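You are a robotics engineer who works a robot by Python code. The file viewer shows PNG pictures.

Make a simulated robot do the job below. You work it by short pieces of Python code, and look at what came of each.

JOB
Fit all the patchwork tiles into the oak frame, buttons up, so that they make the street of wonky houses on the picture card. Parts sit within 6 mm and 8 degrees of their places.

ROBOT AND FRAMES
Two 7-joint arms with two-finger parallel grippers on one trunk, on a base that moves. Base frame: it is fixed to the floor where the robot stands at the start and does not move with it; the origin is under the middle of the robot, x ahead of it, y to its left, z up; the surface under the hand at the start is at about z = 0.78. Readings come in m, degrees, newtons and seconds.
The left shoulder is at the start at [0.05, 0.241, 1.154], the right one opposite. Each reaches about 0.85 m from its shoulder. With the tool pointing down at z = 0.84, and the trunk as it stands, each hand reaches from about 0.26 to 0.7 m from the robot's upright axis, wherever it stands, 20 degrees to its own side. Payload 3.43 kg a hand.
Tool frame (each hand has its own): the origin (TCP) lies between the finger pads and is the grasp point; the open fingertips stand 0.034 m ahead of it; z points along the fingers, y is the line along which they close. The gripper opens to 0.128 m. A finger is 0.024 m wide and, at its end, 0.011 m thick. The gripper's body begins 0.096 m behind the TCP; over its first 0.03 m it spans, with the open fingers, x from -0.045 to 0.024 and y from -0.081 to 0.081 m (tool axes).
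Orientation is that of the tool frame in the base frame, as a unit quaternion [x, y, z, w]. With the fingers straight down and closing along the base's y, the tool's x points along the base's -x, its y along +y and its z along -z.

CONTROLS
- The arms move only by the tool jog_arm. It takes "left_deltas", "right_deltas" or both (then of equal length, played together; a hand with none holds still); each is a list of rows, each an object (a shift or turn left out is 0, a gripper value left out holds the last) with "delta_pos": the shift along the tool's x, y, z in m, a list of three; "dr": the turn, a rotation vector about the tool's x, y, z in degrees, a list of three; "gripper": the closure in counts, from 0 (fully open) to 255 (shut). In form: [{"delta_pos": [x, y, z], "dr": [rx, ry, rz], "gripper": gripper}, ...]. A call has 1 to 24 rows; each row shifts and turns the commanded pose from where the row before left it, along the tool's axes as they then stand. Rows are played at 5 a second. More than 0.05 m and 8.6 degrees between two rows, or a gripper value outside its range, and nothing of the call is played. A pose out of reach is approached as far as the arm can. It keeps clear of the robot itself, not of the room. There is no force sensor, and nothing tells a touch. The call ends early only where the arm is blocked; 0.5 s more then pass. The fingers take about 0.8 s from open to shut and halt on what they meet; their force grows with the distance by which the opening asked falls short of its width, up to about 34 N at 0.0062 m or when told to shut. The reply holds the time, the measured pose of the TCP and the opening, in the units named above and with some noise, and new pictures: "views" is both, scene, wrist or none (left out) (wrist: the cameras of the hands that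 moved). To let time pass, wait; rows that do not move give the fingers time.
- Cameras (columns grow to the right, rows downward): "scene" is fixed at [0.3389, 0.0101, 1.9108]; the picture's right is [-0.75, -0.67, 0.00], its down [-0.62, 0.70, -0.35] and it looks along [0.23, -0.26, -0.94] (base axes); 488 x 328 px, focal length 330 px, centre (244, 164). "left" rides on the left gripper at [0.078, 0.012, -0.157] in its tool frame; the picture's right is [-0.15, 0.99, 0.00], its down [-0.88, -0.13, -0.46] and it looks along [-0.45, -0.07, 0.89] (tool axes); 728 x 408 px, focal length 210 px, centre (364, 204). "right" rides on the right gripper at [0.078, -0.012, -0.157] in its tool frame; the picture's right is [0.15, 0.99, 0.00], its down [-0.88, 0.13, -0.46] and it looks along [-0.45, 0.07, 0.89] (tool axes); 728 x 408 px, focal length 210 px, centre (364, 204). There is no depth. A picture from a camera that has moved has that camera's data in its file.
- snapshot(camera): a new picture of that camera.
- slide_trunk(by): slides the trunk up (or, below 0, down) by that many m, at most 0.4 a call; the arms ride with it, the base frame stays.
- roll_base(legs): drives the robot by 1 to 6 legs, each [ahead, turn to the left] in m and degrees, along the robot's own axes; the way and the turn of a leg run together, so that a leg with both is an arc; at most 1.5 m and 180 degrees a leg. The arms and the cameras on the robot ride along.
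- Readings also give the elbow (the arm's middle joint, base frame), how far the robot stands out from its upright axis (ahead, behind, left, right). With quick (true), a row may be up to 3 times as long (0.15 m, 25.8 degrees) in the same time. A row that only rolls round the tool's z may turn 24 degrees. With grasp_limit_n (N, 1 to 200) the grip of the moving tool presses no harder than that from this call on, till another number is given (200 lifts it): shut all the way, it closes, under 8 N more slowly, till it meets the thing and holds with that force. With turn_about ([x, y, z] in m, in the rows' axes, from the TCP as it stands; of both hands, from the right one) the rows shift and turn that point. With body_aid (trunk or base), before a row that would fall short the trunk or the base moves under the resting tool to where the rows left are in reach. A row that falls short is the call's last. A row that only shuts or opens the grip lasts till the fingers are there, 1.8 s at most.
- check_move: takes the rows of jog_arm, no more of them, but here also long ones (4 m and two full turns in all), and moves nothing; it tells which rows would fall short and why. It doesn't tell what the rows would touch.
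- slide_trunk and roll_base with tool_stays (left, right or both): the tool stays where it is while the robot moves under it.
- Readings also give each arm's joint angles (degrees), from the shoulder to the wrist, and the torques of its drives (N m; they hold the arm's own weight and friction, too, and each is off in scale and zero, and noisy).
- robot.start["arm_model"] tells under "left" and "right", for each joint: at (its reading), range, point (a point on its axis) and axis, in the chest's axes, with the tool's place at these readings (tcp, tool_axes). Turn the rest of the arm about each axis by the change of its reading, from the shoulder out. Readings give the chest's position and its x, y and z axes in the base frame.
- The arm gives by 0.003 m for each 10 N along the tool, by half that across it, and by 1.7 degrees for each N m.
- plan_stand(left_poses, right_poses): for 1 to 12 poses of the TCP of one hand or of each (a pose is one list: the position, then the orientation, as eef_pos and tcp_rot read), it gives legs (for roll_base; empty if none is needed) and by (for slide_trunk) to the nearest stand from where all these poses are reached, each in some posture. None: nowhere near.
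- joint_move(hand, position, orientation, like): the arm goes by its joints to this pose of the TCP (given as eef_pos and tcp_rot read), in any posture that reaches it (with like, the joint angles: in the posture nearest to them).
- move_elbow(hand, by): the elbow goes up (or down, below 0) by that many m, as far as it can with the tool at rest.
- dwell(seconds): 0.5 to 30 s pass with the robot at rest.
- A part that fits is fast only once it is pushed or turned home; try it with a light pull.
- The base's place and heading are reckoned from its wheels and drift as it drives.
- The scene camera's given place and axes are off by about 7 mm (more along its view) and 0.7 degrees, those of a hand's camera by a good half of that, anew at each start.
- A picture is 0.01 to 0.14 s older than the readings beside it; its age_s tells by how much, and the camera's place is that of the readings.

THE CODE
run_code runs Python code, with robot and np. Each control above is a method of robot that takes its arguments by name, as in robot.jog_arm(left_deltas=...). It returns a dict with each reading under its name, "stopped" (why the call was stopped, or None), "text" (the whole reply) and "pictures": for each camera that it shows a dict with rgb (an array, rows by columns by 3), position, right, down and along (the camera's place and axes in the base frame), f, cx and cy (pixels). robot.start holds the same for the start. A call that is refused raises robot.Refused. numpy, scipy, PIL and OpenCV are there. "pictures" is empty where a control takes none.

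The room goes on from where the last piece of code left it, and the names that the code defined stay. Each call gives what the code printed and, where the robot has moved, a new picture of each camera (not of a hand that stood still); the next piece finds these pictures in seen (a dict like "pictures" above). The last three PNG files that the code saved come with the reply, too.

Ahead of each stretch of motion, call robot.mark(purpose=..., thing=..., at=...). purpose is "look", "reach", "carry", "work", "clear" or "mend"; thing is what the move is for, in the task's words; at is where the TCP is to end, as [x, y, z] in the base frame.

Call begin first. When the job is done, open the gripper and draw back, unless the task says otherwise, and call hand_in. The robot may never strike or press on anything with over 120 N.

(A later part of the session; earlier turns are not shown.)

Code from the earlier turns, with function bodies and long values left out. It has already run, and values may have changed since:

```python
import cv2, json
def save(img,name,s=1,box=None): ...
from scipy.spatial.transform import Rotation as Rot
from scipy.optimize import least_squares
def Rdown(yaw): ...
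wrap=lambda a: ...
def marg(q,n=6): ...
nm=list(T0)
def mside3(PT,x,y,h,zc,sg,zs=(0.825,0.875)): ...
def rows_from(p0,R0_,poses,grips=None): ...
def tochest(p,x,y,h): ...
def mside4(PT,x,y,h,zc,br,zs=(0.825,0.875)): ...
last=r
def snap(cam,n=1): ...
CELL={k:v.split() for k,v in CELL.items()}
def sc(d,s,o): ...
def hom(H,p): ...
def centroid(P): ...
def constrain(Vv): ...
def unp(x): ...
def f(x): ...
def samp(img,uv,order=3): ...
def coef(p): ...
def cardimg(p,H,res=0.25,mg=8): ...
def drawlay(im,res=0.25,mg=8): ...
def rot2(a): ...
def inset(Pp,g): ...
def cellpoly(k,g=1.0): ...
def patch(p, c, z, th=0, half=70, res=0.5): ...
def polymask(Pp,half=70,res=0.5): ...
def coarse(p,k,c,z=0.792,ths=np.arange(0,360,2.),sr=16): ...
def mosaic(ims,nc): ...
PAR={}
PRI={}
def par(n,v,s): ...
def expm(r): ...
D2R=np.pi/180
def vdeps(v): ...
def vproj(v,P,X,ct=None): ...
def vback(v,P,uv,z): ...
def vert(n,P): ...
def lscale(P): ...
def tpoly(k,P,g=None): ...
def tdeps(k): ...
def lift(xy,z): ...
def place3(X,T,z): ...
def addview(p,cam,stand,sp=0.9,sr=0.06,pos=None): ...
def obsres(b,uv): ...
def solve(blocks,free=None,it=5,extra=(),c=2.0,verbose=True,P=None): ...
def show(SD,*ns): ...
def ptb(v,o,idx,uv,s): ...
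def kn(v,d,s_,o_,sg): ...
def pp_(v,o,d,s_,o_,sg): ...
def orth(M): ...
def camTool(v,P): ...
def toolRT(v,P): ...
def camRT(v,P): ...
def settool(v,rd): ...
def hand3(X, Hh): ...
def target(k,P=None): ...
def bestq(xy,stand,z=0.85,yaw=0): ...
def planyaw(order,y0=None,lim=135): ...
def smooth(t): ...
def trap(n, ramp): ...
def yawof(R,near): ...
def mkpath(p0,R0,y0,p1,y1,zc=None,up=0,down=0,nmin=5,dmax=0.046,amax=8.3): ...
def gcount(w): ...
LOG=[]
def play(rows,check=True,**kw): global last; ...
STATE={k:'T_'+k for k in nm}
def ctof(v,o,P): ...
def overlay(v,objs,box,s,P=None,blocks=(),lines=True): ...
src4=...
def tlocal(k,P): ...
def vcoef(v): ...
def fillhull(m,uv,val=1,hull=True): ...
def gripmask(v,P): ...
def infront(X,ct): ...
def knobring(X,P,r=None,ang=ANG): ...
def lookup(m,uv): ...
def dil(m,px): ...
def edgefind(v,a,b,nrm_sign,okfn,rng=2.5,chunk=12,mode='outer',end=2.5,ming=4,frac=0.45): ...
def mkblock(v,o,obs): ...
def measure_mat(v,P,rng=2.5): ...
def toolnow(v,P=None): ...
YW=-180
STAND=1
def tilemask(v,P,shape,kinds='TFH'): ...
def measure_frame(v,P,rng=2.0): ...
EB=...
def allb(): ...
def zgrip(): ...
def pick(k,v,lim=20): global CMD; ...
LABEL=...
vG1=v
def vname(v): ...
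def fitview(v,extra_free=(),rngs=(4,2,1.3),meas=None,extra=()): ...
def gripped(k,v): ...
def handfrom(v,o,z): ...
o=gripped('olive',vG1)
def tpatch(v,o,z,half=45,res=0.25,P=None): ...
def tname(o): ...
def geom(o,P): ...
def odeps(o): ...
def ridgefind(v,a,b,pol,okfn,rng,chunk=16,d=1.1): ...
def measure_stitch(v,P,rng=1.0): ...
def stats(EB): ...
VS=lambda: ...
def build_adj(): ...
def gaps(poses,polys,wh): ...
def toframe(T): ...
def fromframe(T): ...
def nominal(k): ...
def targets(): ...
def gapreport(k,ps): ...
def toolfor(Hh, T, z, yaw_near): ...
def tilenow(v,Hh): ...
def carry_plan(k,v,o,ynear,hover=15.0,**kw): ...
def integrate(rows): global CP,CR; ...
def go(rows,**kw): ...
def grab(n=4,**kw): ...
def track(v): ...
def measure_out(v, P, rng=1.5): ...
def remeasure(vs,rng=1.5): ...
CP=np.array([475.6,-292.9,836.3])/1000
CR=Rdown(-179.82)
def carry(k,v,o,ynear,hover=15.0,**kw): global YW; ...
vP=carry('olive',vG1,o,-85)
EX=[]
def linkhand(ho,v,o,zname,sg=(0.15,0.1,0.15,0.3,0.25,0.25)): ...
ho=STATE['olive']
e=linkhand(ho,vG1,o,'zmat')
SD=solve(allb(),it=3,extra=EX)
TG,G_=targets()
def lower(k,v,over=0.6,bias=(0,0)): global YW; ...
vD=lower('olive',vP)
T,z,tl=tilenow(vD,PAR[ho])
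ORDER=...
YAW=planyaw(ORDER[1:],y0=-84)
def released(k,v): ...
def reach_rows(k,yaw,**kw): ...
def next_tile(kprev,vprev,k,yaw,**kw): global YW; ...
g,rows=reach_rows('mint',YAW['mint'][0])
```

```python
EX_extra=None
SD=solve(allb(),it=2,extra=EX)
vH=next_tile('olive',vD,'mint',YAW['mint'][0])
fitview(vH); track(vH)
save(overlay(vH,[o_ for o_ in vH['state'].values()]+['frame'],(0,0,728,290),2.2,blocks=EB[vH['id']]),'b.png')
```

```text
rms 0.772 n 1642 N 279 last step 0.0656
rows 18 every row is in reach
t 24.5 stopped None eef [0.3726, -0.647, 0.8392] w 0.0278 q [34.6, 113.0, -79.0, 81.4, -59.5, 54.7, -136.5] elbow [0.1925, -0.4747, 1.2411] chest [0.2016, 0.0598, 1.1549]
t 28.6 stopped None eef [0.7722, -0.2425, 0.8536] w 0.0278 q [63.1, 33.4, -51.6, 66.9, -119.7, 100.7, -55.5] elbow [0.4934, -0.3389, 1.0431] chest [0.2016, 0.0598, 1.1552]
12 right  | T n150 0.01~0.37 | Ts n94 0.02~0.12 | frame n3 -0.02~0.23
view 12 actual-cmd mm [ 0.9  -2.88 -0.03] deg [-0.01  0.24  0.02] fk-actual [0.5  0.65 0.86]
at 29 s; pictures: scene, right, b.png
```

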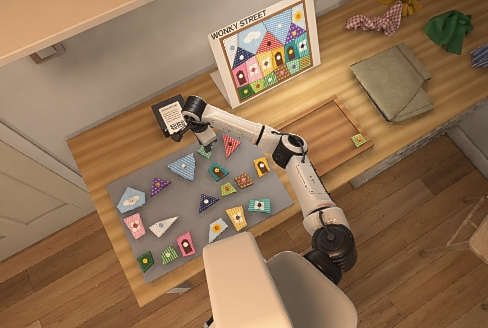

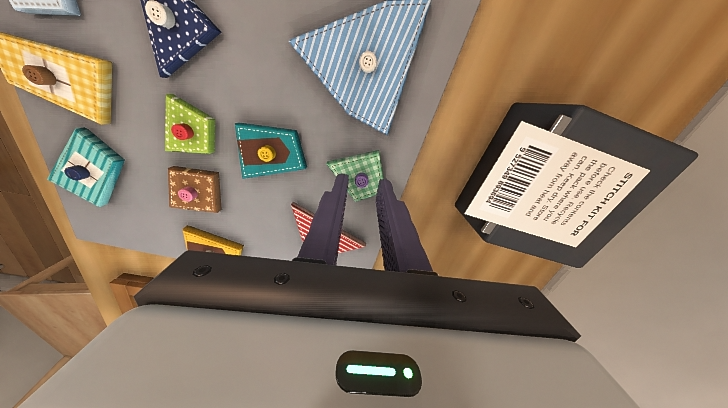

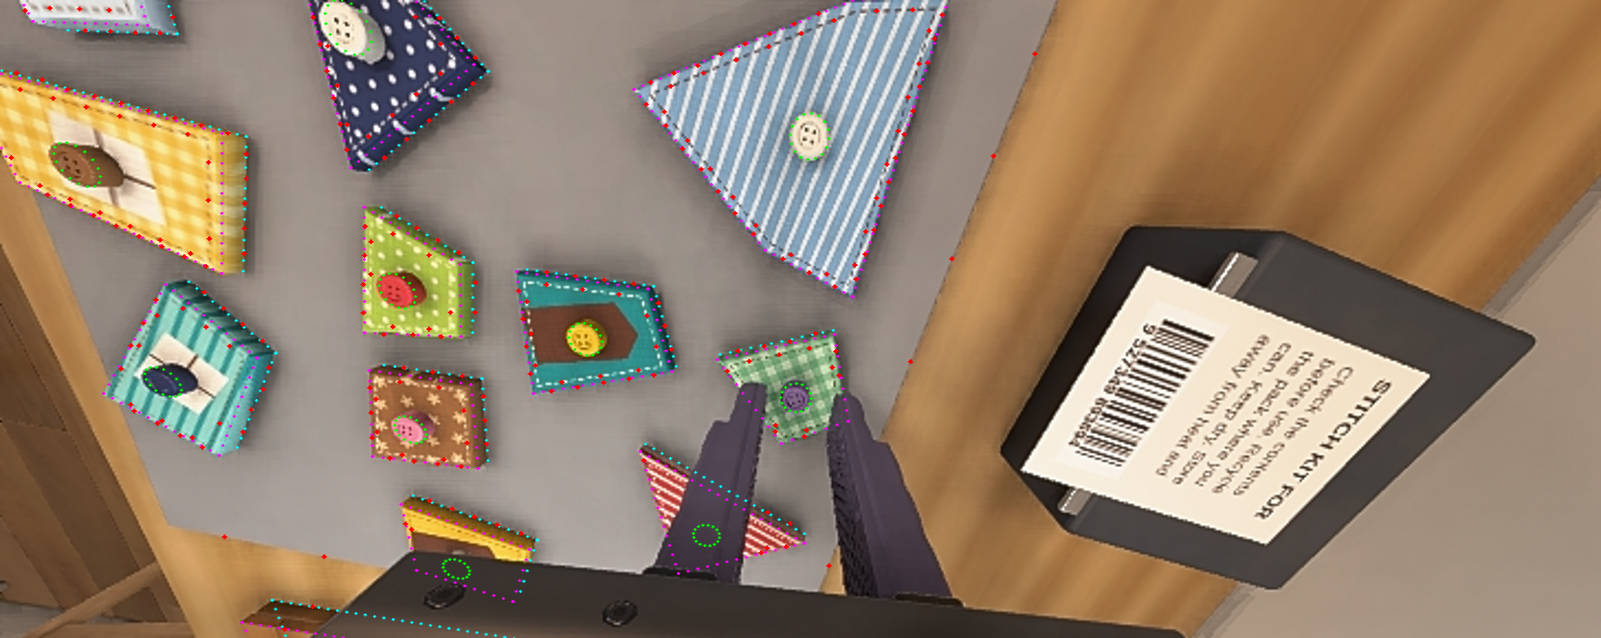

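```python
def sync(v,a=0.5):
    global CP,CR
    t,R=toolnow(v); CP=t.copy(); CR=Rot.from_rotvec(a*Rot.from_matrix(R@CR.T).as_rotvec()).as_matrix()@CR
def globalfit(vs,it=2,rep=True):
    SD=solve(allb(),it=it,extra=EX,verbose=False); remeasure(vs,1.3); SD=solve(allb(),it=it,extra=EX)
    if rep: print('zmat %.2f zfl %.2f'%(PAR['zmat'][0],PAR['zfl'][0]),'LS',PAR['LS'].round(2),'gap',PAR['gap'].round(2),'fsz',PAR['fsz'].round(2),'fT',PAR['fT'].round(2),'m',PAR['m_right'].round(2))
    return SD
def pick(k,v,lim=20):
    goal=np.array([*PAR[STATE[k]][:2]/1000,zgrip()+(0 if STATE[k][0]=='T' else (PAR['zfl'][0]-PAR['zmat'][0])/1000)]); y=yawof(CR,YW)
    print('pick correction mm',np.round((goal-CP)*1000,2))
    assert np.linalg.norm((goal-CP)[:2])<0.006
    s=[0.55,0.95,1,1]; sz=[0.2,0.55,0.87,1]; tilt=Rot.from_matrix(CR@Rdown(y).T).as_rotvec()
    ps_=[(CP+(goal-CP)*[a,a,b],Rot.from_rotvec(tilt*(1-a)).as_matrix()@Rdown(y)) for a,b in zip(s,sz)]
    robot.mark(purpose='reach',thing=LABEL[k],at=goal.tolist())
    go(rows_from(CP,CR,ps_)+[{'gripper':255}],grasp_limit_n=lim); return grab(goal=goal)
def crop(v,s=6,box=(270,90,460,240),**kw): return overlay(v,[o_ for o_ in v['state'].values() if o_]+['frame'],box,s,**kw)
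def pick_and_carry(k,vH,**kw):
    global TG,G_
    globalfit([vH],rep=False); sync(vH)
    vG=pick(k,vH); o=gripped(k,vG); track(vG); sync(vG)
    assert 0.0115<last['right_width']<0.0145, 'grip width'
    assert np.abs(PAR[o]-PAR[vH['state'][k]])[:2].max()<2.5
    TG,G_=targets()
    vP=carry(k,vG,o,YAW[k][1],**kw); return vG,o,vP
def at_hover(k,vG,o,vP):
    global TG,G_
    ho=STATE[k]; e=linkhand(ho,vG,o,'zmat' if o[0]=='T' else 'zfl'); fitview(vP,[ho],extra=[e]); SD=globalfit([vG,vP]); track(vP); sync(vP)
    print('slip',np.round(PAR[ho]-handfrom(vG,o,PAR['zmat' if o[0]=='T' else 'zfl'][0]),2),'sd turn %.2f'%SD[ho][3])
    TG,G_=targets(); T,z,tl=tilenow(vP,PAR[ho]); print('now',toframe(T).round(2),round(z,1),'target',TG[k].round(2),'min gap all %.2f'%np.nanmin(G_)); print('planned',gapreport(k,TG))
    save(np.hstack([crop(vG,4.2,blocks=EB[vG['id']]),crop(vP,4.2,blocks=EB[vP['id']])]),'b.png')
vG,o,vP=pick_and_carry('mint',vH); at_hover('mint',vG,o,vP)
```

```text
rms 0.788 n 1895 N 289 last step 0.0496
pick correction mm [ -0.82   2.64 -18.45]
t 31.4 stopped None eef [0.7706, -0.2395, 0.8363] w 0.0129 q [61.5, 33.1, -52.2, 66.9, -120.2, 98.7, -55.1] elbow [0.4889, -0.3391, 1.0397] chest [0.2016, 0.0599, 1.1552]
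13 right  | T n150 0.04~0.27 | Ts n97 0.01~0.13 | frame n2 0.34~0.69
tool err vs goal [-0.67  1.56  0.97] tilt [-0.12  0.01] tile moved [-0.98 -0.78  0.53] sd [0.15 0.09 0.31]
view 13 actual-cmd mm [-0.67  1.56  0.97] deg [0.01 0.12 0.01] fk-actual [-0.22  0.67  0.91]
in hand [ -2.34   0.28  48.65 119.25   0.12   0.02] goal [ 0.3911 -0.6071  0.8545] yaw -226.46 rows 20
t 35.7 stopped None eef [0.3892, -0.6074, 0.8516] w 0.0129 q [28.8, 117.1, -73.0, 91.9, -61.1, 51.9, 14.8] elbow [0.1936, -0.4656, 1.2661] chest [0.2016, 0.0599, 1.1552]
14 right  | T n42 0.48~0.77 | Ts n15 -0.03~0.31 | F n3 -0.20~0.29 | Fs n5 -0.29~0.43 | H n6 0.20~0.30 | Hs n5 -0.10~0.19 | frame n35 0.09~0.25
rms 0.814 n 2268 N 310 last step 0.033
zmat 787.04 zfl 790.59 LS [277.05 208.31] gap [0.56] fsz [280.39 210.24  19.45] fT [ 487.66 -559.37 -107.34] m [-0.13  0.58  2.92  0.13  0.29  0.35]
view 14 actual-cmd mm [-1.8   0.27 -2.27] deg [0.04 0.05 0.04] fk-actual [0.29 0.06 0.88]
slip [ 0.11 -0.    0.02 -0.08  0.   -0.02] sd turn 0.30
now [ 73.84 -81.82   0.13] 803.6 target [ 73.3  -80.26   0.29] min gap all 0.76
planned brown 1.5/1.3, wall0 1.5/1.6, olive 1.9/1.3, tealdoor 1.3/1.4
at 36 s; pictures: scene, right, b.png
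```

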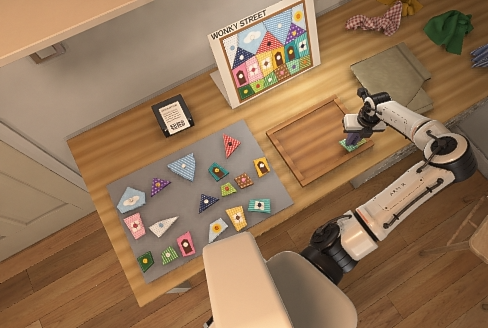

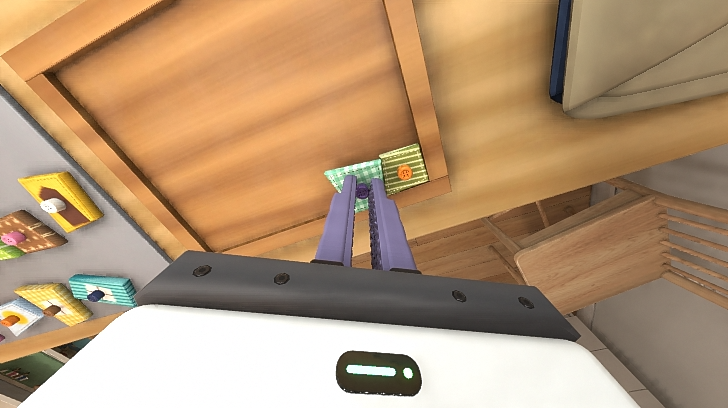

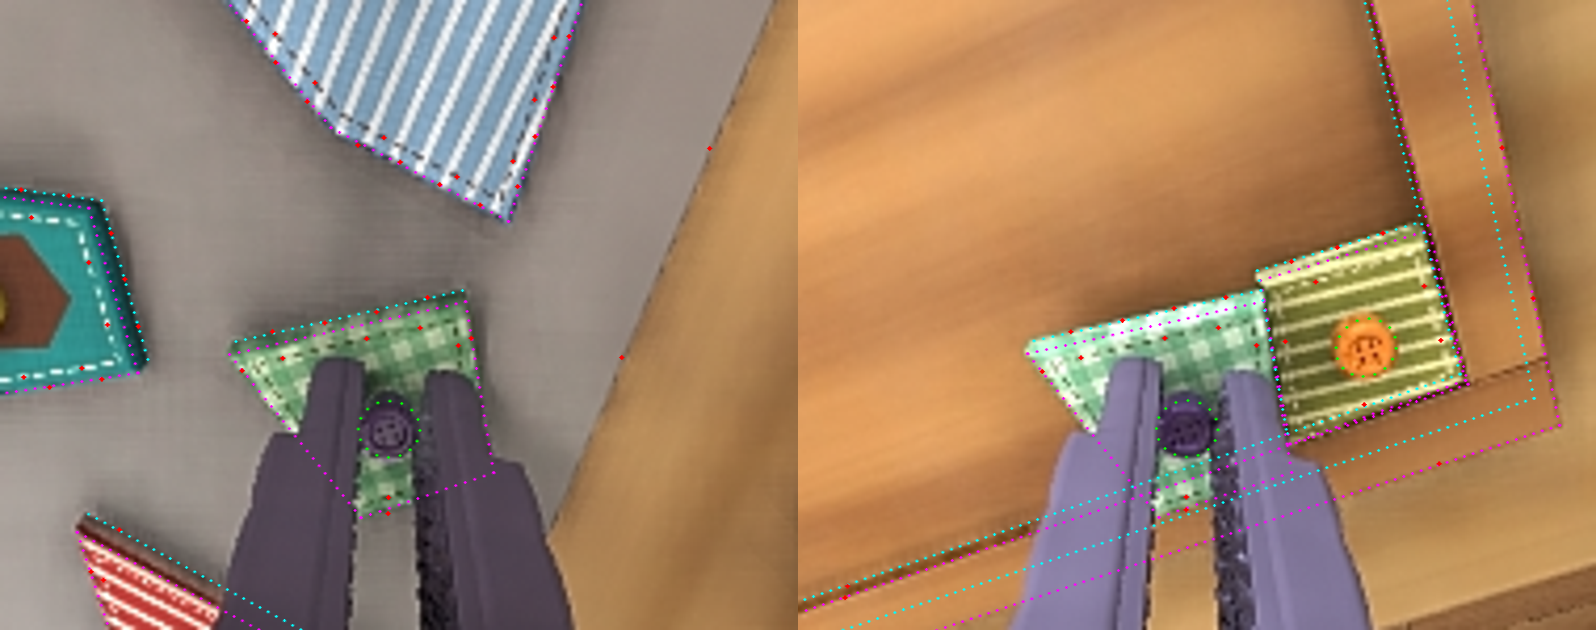

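```python
last=robot.dwell(seconds=1.0); print(last['right_eef_pos'],last['right_joint angles'])
vP2=grab(goal=vP['goal']); fitview(vP2); 
t1,R1_=toolnow(vP); t2,R2_=toolnow(vP2); print((t2-t1)*1000,Rot.from_matrix(R2_@R1_.T).as_rotvec(degrees=True),np.abs(vP2['rgb']-vP['rgb']).mean())
g=lambda p,b:np.float32(p['rgb'][b[1]:b[3],b[0]:b[2]].mean(-1))
print(cv2.phaseCorrelate(g(vP,(390,110,480,200)),g(vP2,(390,110,480,200)),cv2.createHanningWindow((90,90),cv2.CV_32F)))
```

```text
[0.3894, -0.607, 0.8515] [28.8, 117.1, -73.0, 91.9, -61.1, 52.0, 14.8]
15 right  | T n42 0.34~0.60 | Ts n15 -0.11~0.17 | F n3 -0.11~0.16 | Fs n5 -0.03~0.04 | H n6 0.20~0.30 | Hs n5 -0.05~0.18 | frame n35 -0.01~0.11
[ 0.2078  0.3833 -0.1645] [0.0517 0.0229 0.1209] 3.9607768
((0.4001875146849869, 0.040719792670998345), 0.9208875999921634)
at 37 s; pictures: scene
```

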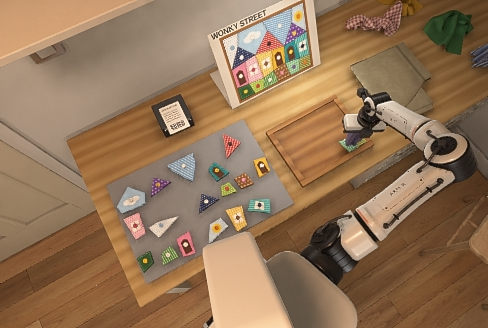

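```python
del EB[vP['id']]; vP=vP2
import copy
bak={k:v.copy() for k,v in PAR.items()}
PRI['k_right'][1][:]=[0.01,0.02,2,2]
SD=solve(allb(),it=5,extra=EX); show(SD,'k_right','m_right','zmat','zfl','tdim','stitch','LS','gap','fsz','fz'); stats(EB)
# residual of tile outlines against view angle
rows_=[]
for b in allb():
    if b['kind']=='ln' and b['o'][:2]=='T_' and '|' not in b['o'] and b['v']['cam']=='right':
        X=geom(b['o'],PAR); ct=camRT(b['v'],PAR); uv=vproj(b['v'],PAR,X,ct); n=(len(X)-2)//2
        for ia,ib,r_,s_ in zip(b['ia'],b['ib'],b['r'],b['s']):
            e=X[ib]-X[ia]; e/=np.linalg.norm(e); nw=np.array([e[1],-e[0],0]); d=ct[0]-X[ia]; ang=np.degrees(np.arctan2(d@nw,d[2]))
            m=(X[ia]+X[ib])/2; q=vproj(b['v'],PAR,[m,m+nw*0.001],ct); ee=(uv[ib]-uv[ia])/np.linalg.norm(uv[ib]-uv[ia]); px=(q[1]-q[0])@[-ee[1],ee[0]]
            rows_.append((ang,r_*s_/px))
rows_=np.array(rows_)
for a in range(-60,60,10):
    m=(rows_[:,0]>=a)&(rows_[:,0]<a+10)
    if m.sum()>3: print(a,m.sum(),np.median(rows_[m,1]).round(2),(1.48*np.median(np.abs(rows_[m,1]-np.median(rows_[m,1])))).round(2))
```

```text
rms 0.809 n 2269 N 310 last step 0.0029
k_right [ 0.002  0.     0.142 -0.049] +- [0.002 0.    0.131 0.289]
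m_right [0.201 0.671 2.656 0.103 0.291 0.349] +- [0.338 0.199 0.797 0.073 0.031 0.043]
zmat [787.227] +- [0.644]
zfl [790.647] +- [0.708]
tdim [10.672  8.346  7.     1.311] +- [0.158 0.192 0.01  0.158]
stitch [ 3.229 11.46 ] +- [0.017 0.156]
LS [277.158 208.377] +- [1.131 0.678]
gap [0.575] +- [0.094]
fsz [280.311 210.231  19.461] +- [0.287 0.212 0.051]
fz [799.456 792.211 780.963] +- [0.636 0.64  0.657]
0 scene  | T n72 0.04~0.26
1 right  | T n33 -0.06~0.16 | frame n25 0.05~0.18
2 left  | T n62 -0.12~0.38
3 right  | T n120 -0.04~0.27 | Ts n10 0.02~0.16 | frame n21 0.03~0.17
4 left  | T n124 -0.01~0.29
5 scene  | T n63 0.01~0.31
7 right  | T n128 0.02~0.31 | Ts n72 -0.00~0.12 | frame n6 -0.04~0.06
8 right  | T n116 0.00~0.29 | Ts n72 -0.00~0.11 | frame n45 -0.05~0.10
9 right  | T n117 -0.03~0.28 | Ts n79 0.00~0.12 | frame n39 -0.02~0.10
10 right  | H n6 0.14~0.41 | Hs n3 -0.03~0.05 | frame n35 0.03~0.20
11 right  | H n3 0.22~0.83 | Hs n3 -0.03~0.06 | frame n34 -0.00~0.16
12 right  | T n148 -0.01~0.21 | Ts n95 0.02~0.12 | frame n3 0.12~0.18
13 right  | T n150 -0.02~0.23 | Ts n97 -0.01~0.13 | frame n3 0.16~0.23
15 right  | T n42 0.32~0.58 | Ts n15 -0.12~0.18 | F n3 -0.13~0.20 | Fs n5 -0.06~0.09 | H n6 0.20~0.30 | Hs n5 -0.07~0.17 | frame n35 -0.01~0.11
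-60 13 0.44 0.13
-50 28 -0.04 0.16
-40 108 -0.05 0.12
-30 43 0.05 0.34
-20 151 0.05 0.29
-10 126 -0.06 0.53
0 119 0.15 0.38
10 84 0.04 0.16
20 82 -0.11 0.14
30 35 0.01 0.37
40 38 -0.05 0.2
50 13 0.36 0.2
at 37 s; pictures: none, as the robot has not moved
```

```python
PRI['k_right'][1][:]=[1e-5,1e-5,1e-3,1e-3]; PAR['k_right'][:]=0
exec(src4.replace("(1.5 if g<12 else 1)))","(1.5 if g<12 else 1)*(1.4 if v['cam']=='right' else 1)*(4 if abs(nw@(ct[0]-X[i]))/np.linalg.norm(nw)>1.1*abs((ct[0]-X[i])[2]) else 1)))"))
# pure integral of the rows sent, tied to the measured poses by one rigid offset
PP,PR=CP.copy(),CR.copy(); TRK=[]; PIV=CP.copy()
def integrate(rows):
    global CP,CR,PP,PR
    for r_ in rows:
        d=np.array(r_.get('delta_pos',[0,0,0])); Q=Rot.from_rotvec(r_.get('dr',[0,0,0]),degrees=True).as_matrix()
        CP=CP+CR@d; CR=CR@Q; PP=PP+PR@d; PR=PR@Q
def grab(n=3,settle=0.5,**kw):
    global last
    if settle: last=robot.dwell(seconds=settle)
    p=snap('right',n); v=addview(p,'right',STAND,sp=0.6,sr=0.06); settool(v,last); v['state']=dict(STATE); v['cp']=CP.copy(); v['cr']=CR.copy(); v['pp']=PP.copy(); v['pr']=PR.copy(); v.update(kw); return v
def sync(v,use=True):
    global CP,CR
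    if use and not any(w is v for w in TRK): TRK.append(v)
    A_=[toolnow(w) for w in TRK]
    def f(x):
        Q=expm(x[3:]*D2R); out=[x[:3]/5,x[3:]/0.5]
        for w,(t,R) in zip(TRK,A_): out+=[((t-(Q@(w['pp']-PIV)+PIV))*1000-x[:3])/0.7,Rot.from_matrix(R@(Q@w['pr']).T).as_rotvec(degrees=True)/0.2]
        return np.concatenate(out)
    x=least_squares(f,np.zeros(6)).x; Q=expm(x[3:]*D2R); CP=Q@(PP-PIV)+PIV+x[:3]/1000; CR=Q@PR
    sync.res=f(x)[6:].reshape(-1,6)*[0.7,0.7,0.7,0.2,0.2,0.2]
vP['pp']=PP.copy(); vP['pr']=PR.copy()
remeasure(VS()[:0]+[v for v in VS() if v['id'] in EB]); SD=globalfit([vP],it=3); sync(vP)
TG,G_=targets(); T,z,tl=tilenow(vP,PAR[STATE['mint']]); print('now',toframe(T).round(2),round(z,1),'target',TG['mint'].round(2),gapreport('mint',TG),'| olive',TG['olive'].round(2),gapreport('olive',TG))
def lower(k,v,over=0.5,bias=(0,0)):
    global YW
    ho=STATE[k]; T,z,tl=tilenow(v,PAR[ho]); Tg=fromframe(TG[k]); d=np.r_[Tg[:2]-T[:2]+bias,PAR['zfl'][0]-over-z]/1000; dy=float(wrap(Tg[2]-T[2]))
    print('lower by mm',np.round(d*1000,2),'turn',round(dy,2),'tilt',np.round(tl,2))
    H_=-d[2]*1000; f1=max(0.0,min(2.0,H_-14.5))/H_
    sl=[0.85,1,1,1,1]; sz=[f1,f1+(1-f1)*0.17,f1+(1-f1)*0.55,f1+(1-f1)*0.87,1]
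    ps_=[(CP+d*[a,a,b],expm(np.array([0,0,dy*a*D2R]))@CR) for a,b in zip(sl,sz)]
    robot.mark(purpose='carry',thing=LABEL[k],at=ps_[-1][0].tolist())
    go(rows_from(CP,CR,ps_)); YW+=dy
    return grab(goal=ps_[-1][0])
def seated(k,vD):
    ho=STATE[k]; fitview(vD,rngs=(2.5,1.5,1.2)); track(vD)
    T,z,tl=tilenow(vD,PAR[ho]); print('seated',toframe(T).round(2),'err',(toframe(T)-TG[k]).round(2),'z-zfl %.2f'%(z-PAR['zfl'][0]),'tilt',tl.round(2)); print(gapreport(k,{**TG,k:toframe(T)}))
    print('torque change',np.round(np.array(LOG[-1]['right_joint torques'])-LOG[-2]['right_joint torques'],1))
    save(crop(vD,7,blocks=EB[vD['id']]),'a.png'); return toframe(T)-TG[k],z-PAR['zfl'][0]
vD=lower('mint',vP); seated('mint',vD)
```

```text
rms 0.718 n 2254 N 310 last step 0.0666
zmat 787.27 zfl 790.83 LS [277.07 208.27] gap [0.52] fsz [280.42 210.31  19.49] fT [ 487.66 -559.38 -107.36] m [-0.18  0.6   2.99  0.14  0.29  0.35]
now [ 73.49 -81.72   0.27] 803.6 target [ 73.32 -80.29   0.25] brown 1.4/1.3, wall0 1.5/1.6, olive 1.7/1.2, tealdoor 1.3/1.4 | olive [118.13 -82.74   0.98] mint 1.7/1.2, wall0 1.5/2.2, wall1 0.7/1.4, tealwin 1.1/1.6
lower by mm [  1.41  -0.27 -13.24] turn -0.01 tilt [ 0.15 -0.03]
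t 38.0 stopped None eef [0.3914, -0.6057, 0.8387] w 0.0129 q [28.2, 115.4, -73.5, 91.1, -61.6, 50.6, 15.1] elbow [0.1959, -0.4687, 1.2572] chest [0.2015, 0.0602, 1.1553]
16 right  | T n40 0.56~0.94 | Ts n12 -0.06~0.10 | F n3 -0.15~0.23 | Fs n5 -0.03~0.15 | H n5 0.18~0.26 | Hs n5 0.01~0.14 | frame n32 -0.01~0.12
view 16 actual-cmd mm [0.57 0.14 0.9 ] deg [-0.03  0.06  0.01] fk-actual [-0.29  0.    1.01]
seated [ 73.07 -79.82   0.24] err [-0.25  0.47 -0.01] z-zfl 0.41 tilt [0.21 0.01]
brown 1.3/1.1, wall0 1.9/2.1, olive 2.1/1.6, tealdoor 0.9/0.9
torque change [ 0.1 -0.5  0.2 -0.5 -0.1 -0.2  0. ]
at 39 s; pictures: scene, right, a.png
```

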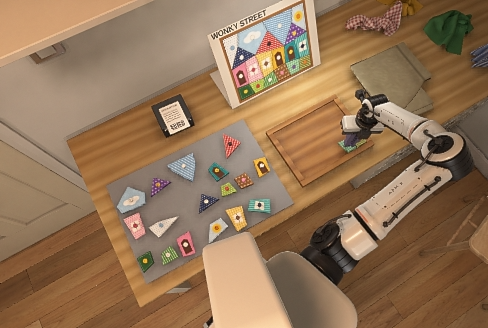

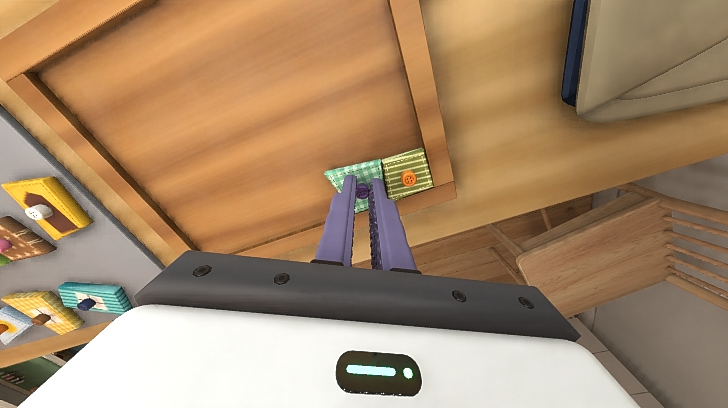

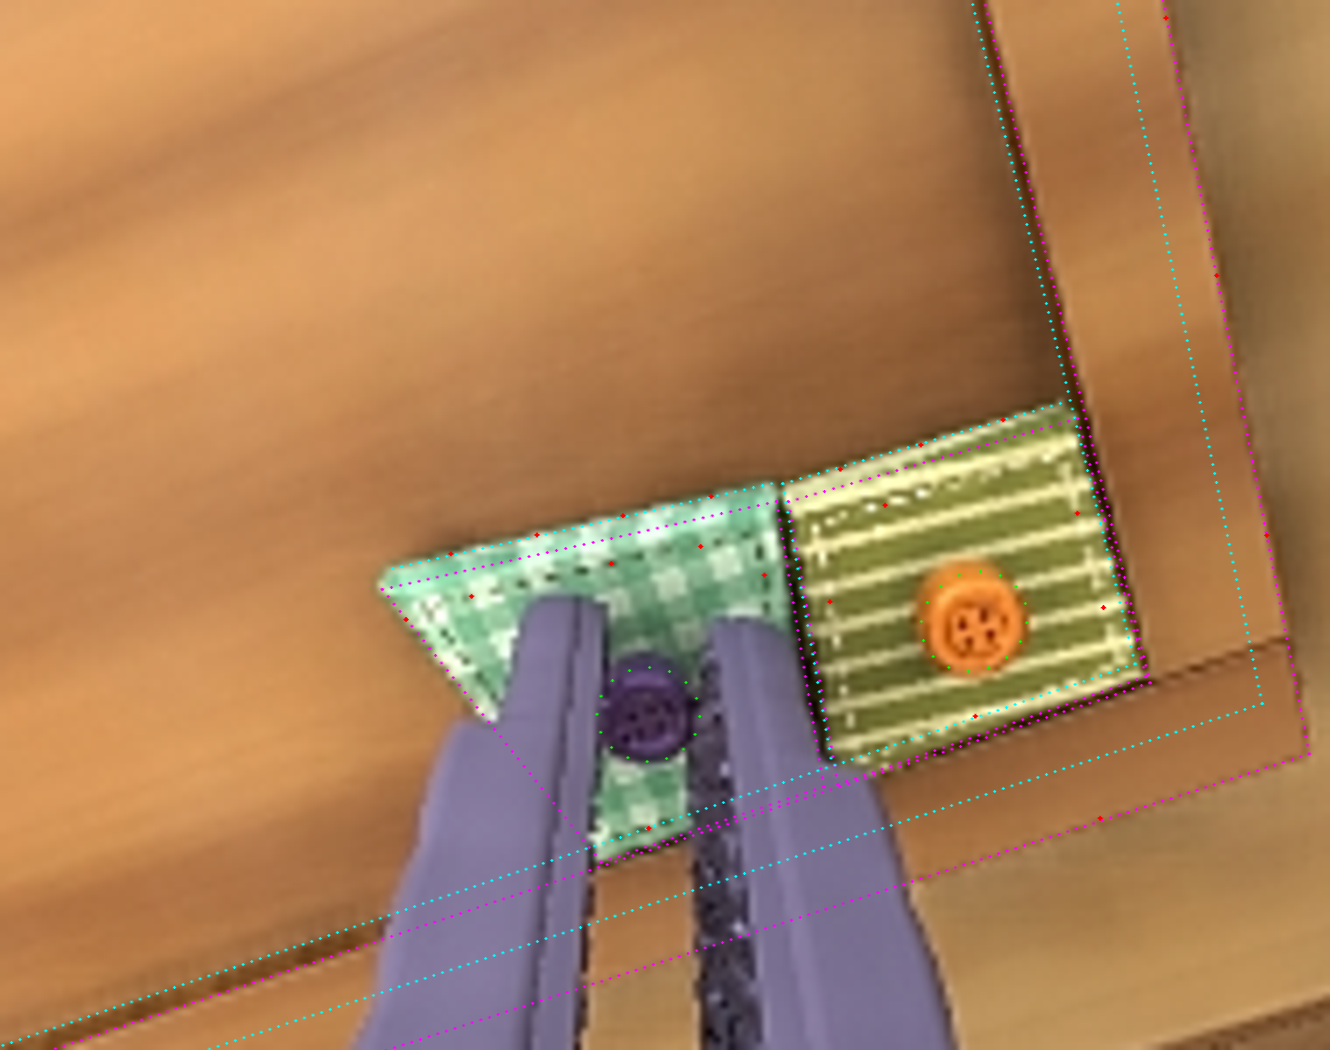

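```python
def fetch(kprev,vD,k,rk={},ck={}):
    global vH,vG,o,vP
    sync(vD,use=False)
    vH=next_tile(kprev,vD,k,YAW[k][0],**rk); fitview(vH); track(vH)
    vG,o,vP=pick_and_carry(k,vH,**ck); at_hover(k,vG,o,vP)
def pick(k,v,lim=20):
    goal=np.array([*PAR[STATE[k]][:2]/1000,zgrip()+(0 if STATE[k][0]=='T' else (PAR['zfl'][0]-PAR['zmat'][0])/1000)]); y=yawof(CR,YW)
    t,R=toolnow(v); base=0.5*(t+CP); d=goal-base
    print('pick correction mm',np.round(d*1000,2))
    assert np.linalg.norm(d[:2])<0.006
    s=[0.55,0.95,1,1]; sz=[0.2,0.55,0.87,1]; tilt=Rot.from_matrix(CR@Rdown(y).T).as_rotvec()
    ps_=[(CP+d*[a,a,b],Rot.from_rotvec(tilt*(1-a)).as_matrix()@Rdown(y)) for a,b in zip(s,sz)]
    robot.mark(purpose='reach',thing=LABEL[k],at=goal.tolist())
    go(rows_from(CP,CR,ps_)+[{'gripper':255}],grasp_limit_n=lim); return grab(goal=goal,settle=0)
import inspect
_carry=carry
def carry(k,v,o,ynear,hover=17.0,**kw): return _carry(k,v,o,ynear,hover=hover,**kw)
fetch('mint',vD,'tealwin'); print(sync.res.round(2))
```

```text
rows 14 every row is in reach
t 39.3 stopped None eef [0.391, -0.6074, 0.839] w 0.028 q [28.0, 115.3, -73.5, 91.1, -61.7, 50.5, 15.7] elbow [0.1959, -0.4687, 1.2572] chest [0.2016, 0.0599, 1.1552]
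t 42.7 stopped None eef [0.4868, -0.2147, 0.8547] w 0.028 q [-46.2, 122.3, 23.4, 139.6, -96.1, 56.0, 134.2] elbow [0.3859, -0.44, 1.2607] chest [0.2024, 0.0601, 1.1539]
17 right  | T n151 0.03~0.39 | Ts n83 -0.01~0.10 | frame n10 -0.01~0.18
view 17 actual-cmd mm [ 1.6  -0.51  0.98] deg [ 0.02 -0.09 -0.21] fk-actual [0.63 0.73 0.74]
rms 0.714 n 2614 N 325 last step 0.031
pick correction mm [ -1.46   0.44 -18.82]
t 45.6 stopped None eef [0.4847, -0.2137, 0.833] w 0.0129 q [-50.8, 123.4, 23.0, 138.9, -101.1, 53.4, 137.3] elbow [0.3984, -0.4388, 1.2527] chest [0.2022, 0.06, 1.1539]
18 right  | T n147 0.03~0.38 | Ts n81 -0.01~0.09 | frame n10 0.01~0.29
tool err vs goal [-1.05  0.55 -1.31] tilt [0.1  0.03] tile moved [-0.74 -0.19  0.47] sd [0.12 0.11 0.32]
view 18 actual-cmd mm [-0.94  0.47 -1.2 ] deg [ 0.03 -0.1  -0.07] fk-actual [0.52 0.29 0.36]
in hand [ 0.79  0.13 46.27 10.36  0.1  -0.02] goal [ 0.4285 -0.6647  0.8541] yaw -117.58 rows 20
t 50.4 stopped None eef [0.4283, -0.6629, 0.8533] w 0.0129 q [31.1, 105.6, -65.7, 72.0, -64.5, 63.5, -99.1] elbow [0.2203, -0.4864, 1.2169] chest [0.2022, 0.0601, 1.1544]
19 right  | F n8 0.37~0.59 | Fs n15 -0.02~0.29 | H n10 -0.48~0.80 | Hs n3 0.04~0.20 | frame n33 -0.01~0.24
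rms 0.716 n 2927 N 346 last step 0.1009
zmat 787.25 zfl 790.90 LS [277.87 208.75] gap [0.61] fsz [280.45 210.37  19.44] fT [ 487.64 -559.31 -107.37] m [-0.19  0.63  2.82  0.17  0.28  0.35]
view 19 actual-cmd mm [ 0.49  1.06 -1.04] deg [-0.1  -0.12 -0.11] fk-actual [ 0.38 -0.13  1.18]
slip [-0.11  0.07 -0.03  0.03 -0.04  0.  ] sd turn 0.31
now [116.63 -24.3    0.52] 806.9 target [117.54 -24.68   0.03] min gap all 0.65
planned olive 1.2/2.1, tealdoor 1.5/1.3, wall1 1.3/1.3, purple 1.3/1.4
[[-0.17 -0.26  0.39 -0.05  0.11  0.15]
 [ 0.49 -0.55  0.83 -0.03  0.01 -0.07]
 [-0.69  0.08 -0.59  0.04 -0.06 -0.1 ]
 [ 0.37  0.74 -0.64 -0.12 -0.09 -0.11]]
at 51 s; pictures: scene, right, b.png
```

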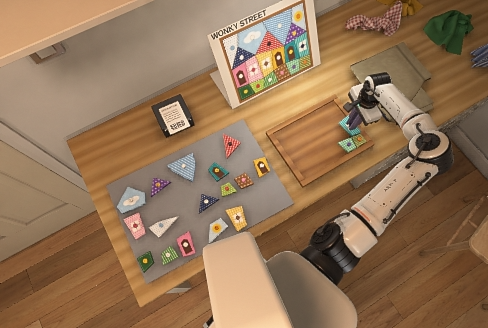

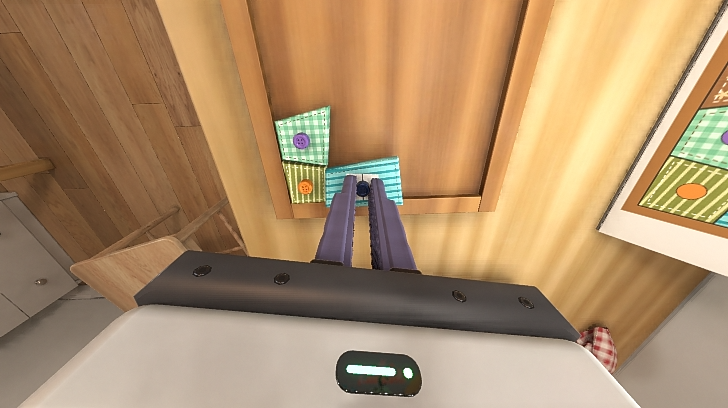

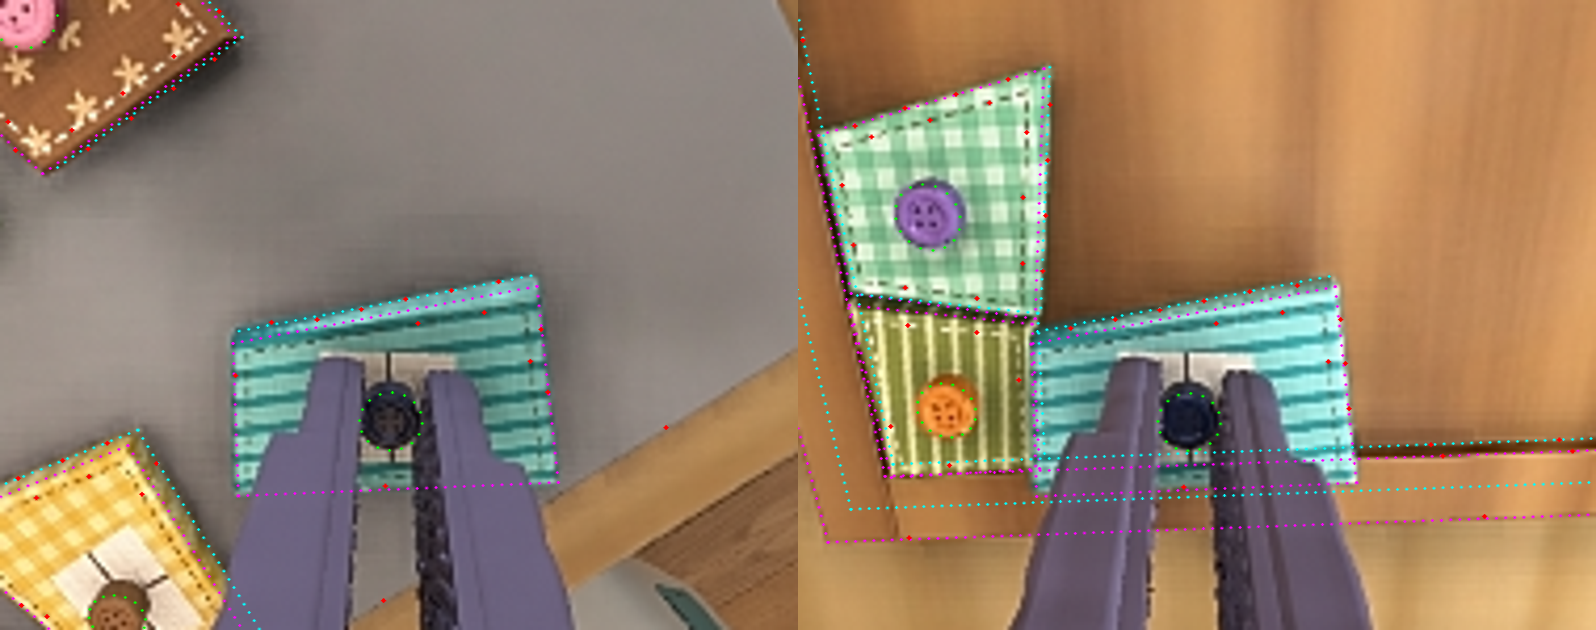

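```python
def edge_resid():
    D={}
    for b in allb():
        if b['kind']=='ln' and b['o'][1]=='_' and b['v']['cam']=='right' and 'r' in b:
            X=geom(b['o'],PAR); ct=ctof(b['v'],b['o'],PAR); uv=vproj(b['v'],PAR,X,ct); k=tname(b['o']); n=len(CELL[k]); up=np.cross(X[1]-X[0],X[2]-X[1]); up/=np.linalg.norm(up)
            for ia,ib,r_,s_ in zip(b['ia'],b['ib'],b['r'],b['s']):
                e=X[ib]-X[ia]; e/=np.linalg.norm(e); nw=np.cross(e,up); d=ct[0]-X[ia]; ang=np.degrees(np.arctan2(d@nw,d@up))
                m=(X[ia]+X[ib])/2; q=vproj(b['v'],PAR,[m,m+nw*0.001],ct); ee=(uv[ib]-uv[ia])/np.linalg.norm(uv[ib]-uv[ia]); px=(q[1]-q[0])@[-ee[1],ee[0]]
                if abs(ang)<45 and abs(px)>0.65: D.setdefault((k,ia%n,'|' in b['o']),{}).setdefault(b['v']['id'],[]).append((ang,r_*s_/px))
    return D
D=edge_resid()
for k in nm:
    for i in range(len(CELL[k])):
        a=D.get((k,i,False),{}); s_=D.get((k,i,True),{})
        if len(a)>=3: print('%9s'%k,CELL[k][i]+CELL[k][(i+1)%len(CELL[k])],'stitch %5.2f'%np.median([x[1] for l in s_.values() for x in l] or [np.nan]),'out',' '.join('%d:%.1f'%(np.mean([x[0] for x in l]),np.median([x[1] for x in l])) for l in a.values()))
```

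```text
bstripe E4A3 stitch  0.00 out 35:0.1 -5:-0.1 -6:0.1
  bstripe A3T3 stitch  0.04 out 26:-0.9 -5:-0.2 -6:-0.2 43:0.1
  bstripe T3T2 stitch  0.08 out -42:0.1 -8:-0.4 -10:-0.4
  bstripe A2E4 stitch -0.01 out -7:-0.3 -15:0.1 -15:0.1 -27:-0.1 -29:-0.2
     mint B4B5 stitch  0.05 out -24:0.3 -27:1.4 -27:0.6
     mint B5G5 stitch  0.02 out -43:0.1 -1:-0.6 -1:-0.0
     mint G5G4 stitch -0.00 out 9:-2.3 13:0.0 15:-0.0 15:0.2 15:0.2 7:0.4
     mint G4B4 stitch -0.06 out 31:-0.0 -17:-0.7 -19:0.2 -19:0.2 -19:0.2 0:0.0
      red E2E4 stitch   nan out -12:-0.2 31:0.5 34:0.4
 tealdoor G4G5 stitch  0.06 out 23:-0.1 -29:0.1 -30:0.1 25:-0.1 28:-0.2
 tealdoor G5E5 stitch -0.03 out -7:0.5 -14:0.4 -17:0.3 9:-0.3 9:-0.4
 tealdoor E5E4 stitch  0.02 out -33:0.1 17:0.1 18:0.0 -41:-0.0 -44:0.0
 tealdoor E4G4 stitch -0.04 out -10:0.3 9:0.2 11:0.2 -30:0.0 -32:0.0
     navy E0E2 stitch  0.02 out 13:0.2 -39:-0.1 -41:-0.0 11:0.2 13:0.1
     navy E2A1 stitch  0.03 out 4:0.1 24:-0.0 24:-0.0 23:-0.2 25:-0.1
     navy A1E0 stitch -0.01 out -31:-0.1 14:-0.0 16:-0.0 -44:-0.1
     lime B1B2 stitch -0.04 out -18:-0.2 30:0.8 32:0.7 -14:-0.2 -16:0.1
     lime B2G2 stitch -0.02 out -18:-0.3 23:0.2 26:0.1 -34:0.0 -37:-0.1
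     lime G2G1 stitch  0.03 out 9:-0.8 -3:-0.5 -4:-0.5 -37:0.0 -39:0.1 -25:-0.2 1:-0.9 2:0.3
     lime G1B1 stitch  0.02 out 3:1.0 20:-0.1 22:-0.1 -15:0.2 -17:0.1 21:-0.1 22:-0.2
    brown B3B4 stitch -0.06 out 10:0.2 -1:0.5 -2:0.4 -38:-0.1 -39:-0.0 -19:0.6 -20:0.5 2:-0.4 4:0.5
    brown B4G4 stitch -0.04 out -8:0.5 4:0.5 5:0.6 -33:0.1 -36:-0.1 5:0.4 6:0.6
    brown G4G3 stitch -0.08 out -19:0.4 -12:0.2 -13:0.2 31:-0.1 33:-0.0 -8:0.4 -17:0.2 -19:0.2
    brown G3B3 stitch -0.06 out 0:0.5 -17:0.2 -19:0.2 23:-0.1 26:-0.1 -18:0.3 -20:0.2
  yeldoor G3G4 stitch -0.11 out 1:0.1 0:0.1 -41:-0.0 -43:-0.0 1:0.1 0:0.2 6:0.2 7:0.1
  yeldoor G4E4 stitch -0.00 out -14:-0.1 -15:0.0 -11:0.1
  yeldoor E4E3 stitch -0.09 out -19:0.1 -20:0.1 8:-0.1 9:-0.1
  yeldoor E3G3 stitch  0.00 out 9:-1.0 2:0.4 2:0.3 0:-0.4 0:-0.5
      sun E6T4 stitch  0.07 out -13:-0.2 -15:-0.2 4:-1.0 3:-0.8
      sun T4T3 stitch  0.01 out 40:-0.1 43:-0.0 13:0.1 13:0.1 43:-0.5
      sun T3A3 stitch -0.03 out 11:0.1 13:0.1 13:-1.2 15:-0.1 7:0.1 7:0.0
   yelwin G2G3 stitch  0.10 out -8:-0.2 -10:-0.1 -27:-0.2 -29:-0.3
   yelwin G3E3 stitch  0.02 out 7:0.0 20:-0.1 21:-0.2 -33:-0.0 -36:0.0 24:-0.4
   yelwin E3E2 stitch  0.02 out 1:0.3 19:0.0 21:-0.1 42:-0.0 44:1.1 15:0.0 15:0.0
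   yelwin E2G2 stitch  0.00 out -17:0.0 -35:-0.0 -38:-0.0 7:-0.0 9:-0.2 -36:0.0 -39:-0.1
  tealwin G5G6 stitch  0.02 out -1:-0.3 -3:-0.0 -3:-0.1 -8:0.8 -9:-0.3
  tealwin G6E6 stitch  0.03 out -6:-0.1 -28:-0.1 -30:-0.1 -35:-0.1 -37:-0.0 -25:-0.2 -27:-1.0 -27:-0.8
  tealwin E6E5 stitch  0.03 out 0:-0.3 -11:-0.3 -10:-0.4 -11:-0.1 -6:-0.3 -6:-0.1 -6:0.4
  tealwin E5G5 stitch  0.08 out -1:0.3 17:-0.3 19:-0.2 33:-0.3 35:-0.4 14:0.0 15:0.1 15:-0.6
    olive B5B6 stitch -0.04 out 13:0.5 4:0.1 5:0.4 5:0.0
    olive B6G6 stitch  0.03 out -6:-0.5 -5:0.1 -22:-0.2 -24:0.2 -24:0.4
    olive G6G5 stitch -0.36 out -5:-0.8 -17:0.1 14:-0.0 15:0.0
    olive G5B5 stitch  0.02 out -5:0.2 9:0.0 11:0.3 11:-0.0 11:0.3
at 51 s; pictures: none, as the robot has not moved
```

```python
vD=lower('tealwin',vP); seated('tealwin',vD)
```

```text
lower by mm [ -0.64  -0.76 -16.5 ] turn -0.49 tilt [-0.16  0.15]
t 52.2 stopped None eef [0.4287, -0.6641, 0.8383] w 0.0129 q [30.5, 104.0, -67.0, 71.0, -64.2, 61.7, -99.0] elbow [0.2241, -0.4855, 1.2076] chest [0.2022, 0.0601, 1.1544]
20 right  | F n10 0.33~0.50 | Fs n15 -0.04~0.13 | H n9 0.53~0.79 | Hs n3 -0.01~0.27 | frame n33 0.01~0.23
view 20 actual-cmd mm [0.89 1.01 0.35] deg [-0.07 -0.03 -0.15] fk-actual [0.49 0.91 0.19]
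seated [117.11 -24.31  -0.01] err [-0.43  0.37 -0.04] z-zfl 0.49 tilt [-0.1  0.1]
olive 1.5/2.4, tealdoor 1.1/0.9, wall1 1.7/1.7, purple 0.9/1.0
torque change [ 0.2 -0.  -0.2 -0.1 -0.   0.2 -0.1]
at 53 s; pictures: scene, right, a.png
```

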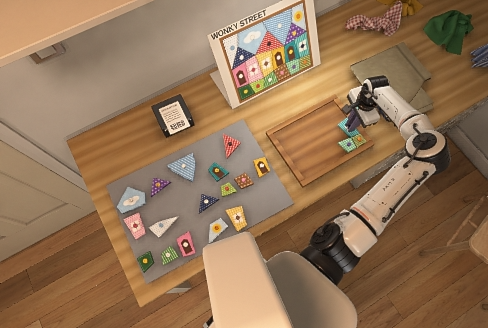

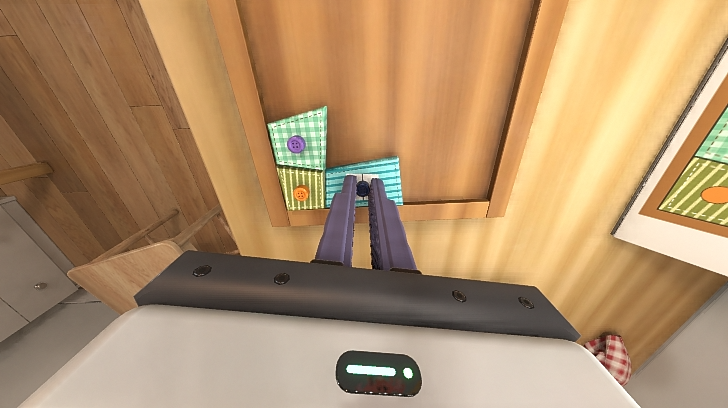

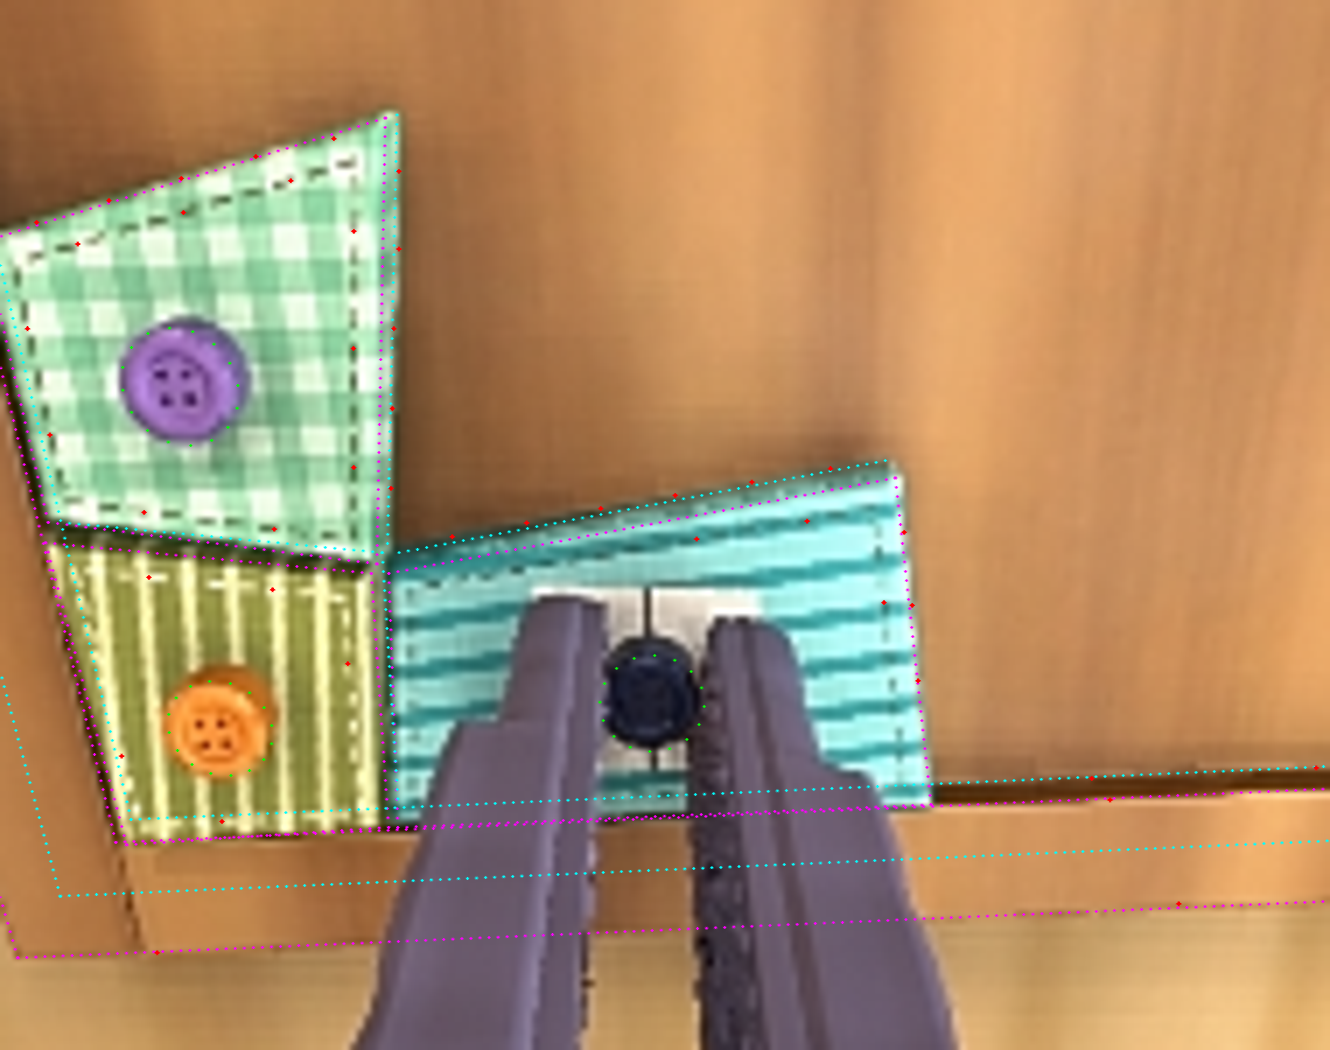

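```python
fetch('tealwin',vD,'tealdoor')
```

```text
rows 17 every row is in reach
t 53.5 stopped None eef [0.4287, -0.6642, 0.8383] w 0.0278 q [30.5, 104.0, -67.0, 71.0, -64.2, 61.7, -99.0] elbow [0.2258, -0.4814, 1.2092] chest [0.2022, 0.06, 1.1544]
t 57.4 stopped None eef [0.6821, -0.208, 0.8551] w 0.0278 q [58.3, 45.0, -57.1, 95.6, -111.1, 100.9, -3.4] elbow [0.4515, -0.3905, 1.0423] chest [0.2022, 0.0601, 1.154]
21 right  | T n108 0.05~0.28 | Ts n74 0.02~0.12
view 21 actual-cmd mm [ 1.54 -0.48  1.25] deg [-0.04  0.14 -0.07] fk-actual [0.24 0.4  0.95]
rms 0.718 n 3191 N 361 last step 0.1107
pick correction mm [ -0.96   0.39 -18.75]
t 60.3 stopped None eef [0.6814, -0.2086, 0.8337] w 0.0129 q [56.4, 45.1, -57.9, 94.9, -112.4, 98.4, -4.0] elbow [0.4489, -0.3911, 1.0363] chest [0.2022, 0.0601, 1.154]
22 right  | T n119 0.08~0.31 | Ts n82 0.01~0.07
tool err vs goal [ 0.33 -0.84 -0.62] tilt [-0.21 -0.04] tile moved [ 0.71 -0.91  0.09] sd [0.11 0.09 0.29]
view 22 actual-cmd mm [ 0.87 -0.92 -0.19] deg [-0.04  0.21  0.08] fk-actual [0.27 0.43 0.43]
in hand [ 0.35  0.42 46.92 42.04  0.12  0.17] goal [ 0.4427 -0.62    0.855 ] yaw -149.92 rows 17
t 64.2 stopped None eef [0.4413, -0.6172, 0.8569] w 0.0129 q [40.4, 107.5, -69.5, 84.0, -72.7, 64.6, -55.5] elbow [0.2032, -0.4805, 1.2142] chest [0.2022, 0.06, 1.1538]
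23 right  | F n6 0.23~0.34 | Fs n6 -0.02~0.26 | H n6 0.15~0.22 | Hs n6 -0.02~0.06 | frame n39 -0.01~0.12
rms 0.716 n 3462 N 382 last step 0.0341
zmat 787.40 zfl 791.27 LS [278.59 209.15] gap [0.62] fsz [280.54 210.5   19.4 ] fT [ 487.6  -559.41 -107.34] m [-0.09  0.64  2.71  0.17  0.28  0.34]
view 23 actual-cmd mm [-0.15  1.18  1.24] deg [-0.42  0.08  0.29] fk-actual [0.6  0.84 0.53]
slip [ 0.04 -0.    0.01 -0.02  0.03  0.02] sd turn 0.28
now [ 70.32 -24.67  -0.26] 809.5 target [ 71.04 -24.36  -0.67] min gap all 0.73
planned mint 1.1/1.1, yeldoor 1.1/1.5, tealwin 1.0/1.4, purple 1.4/1.1
at 65 s; pictures: scene, right, b.png
```

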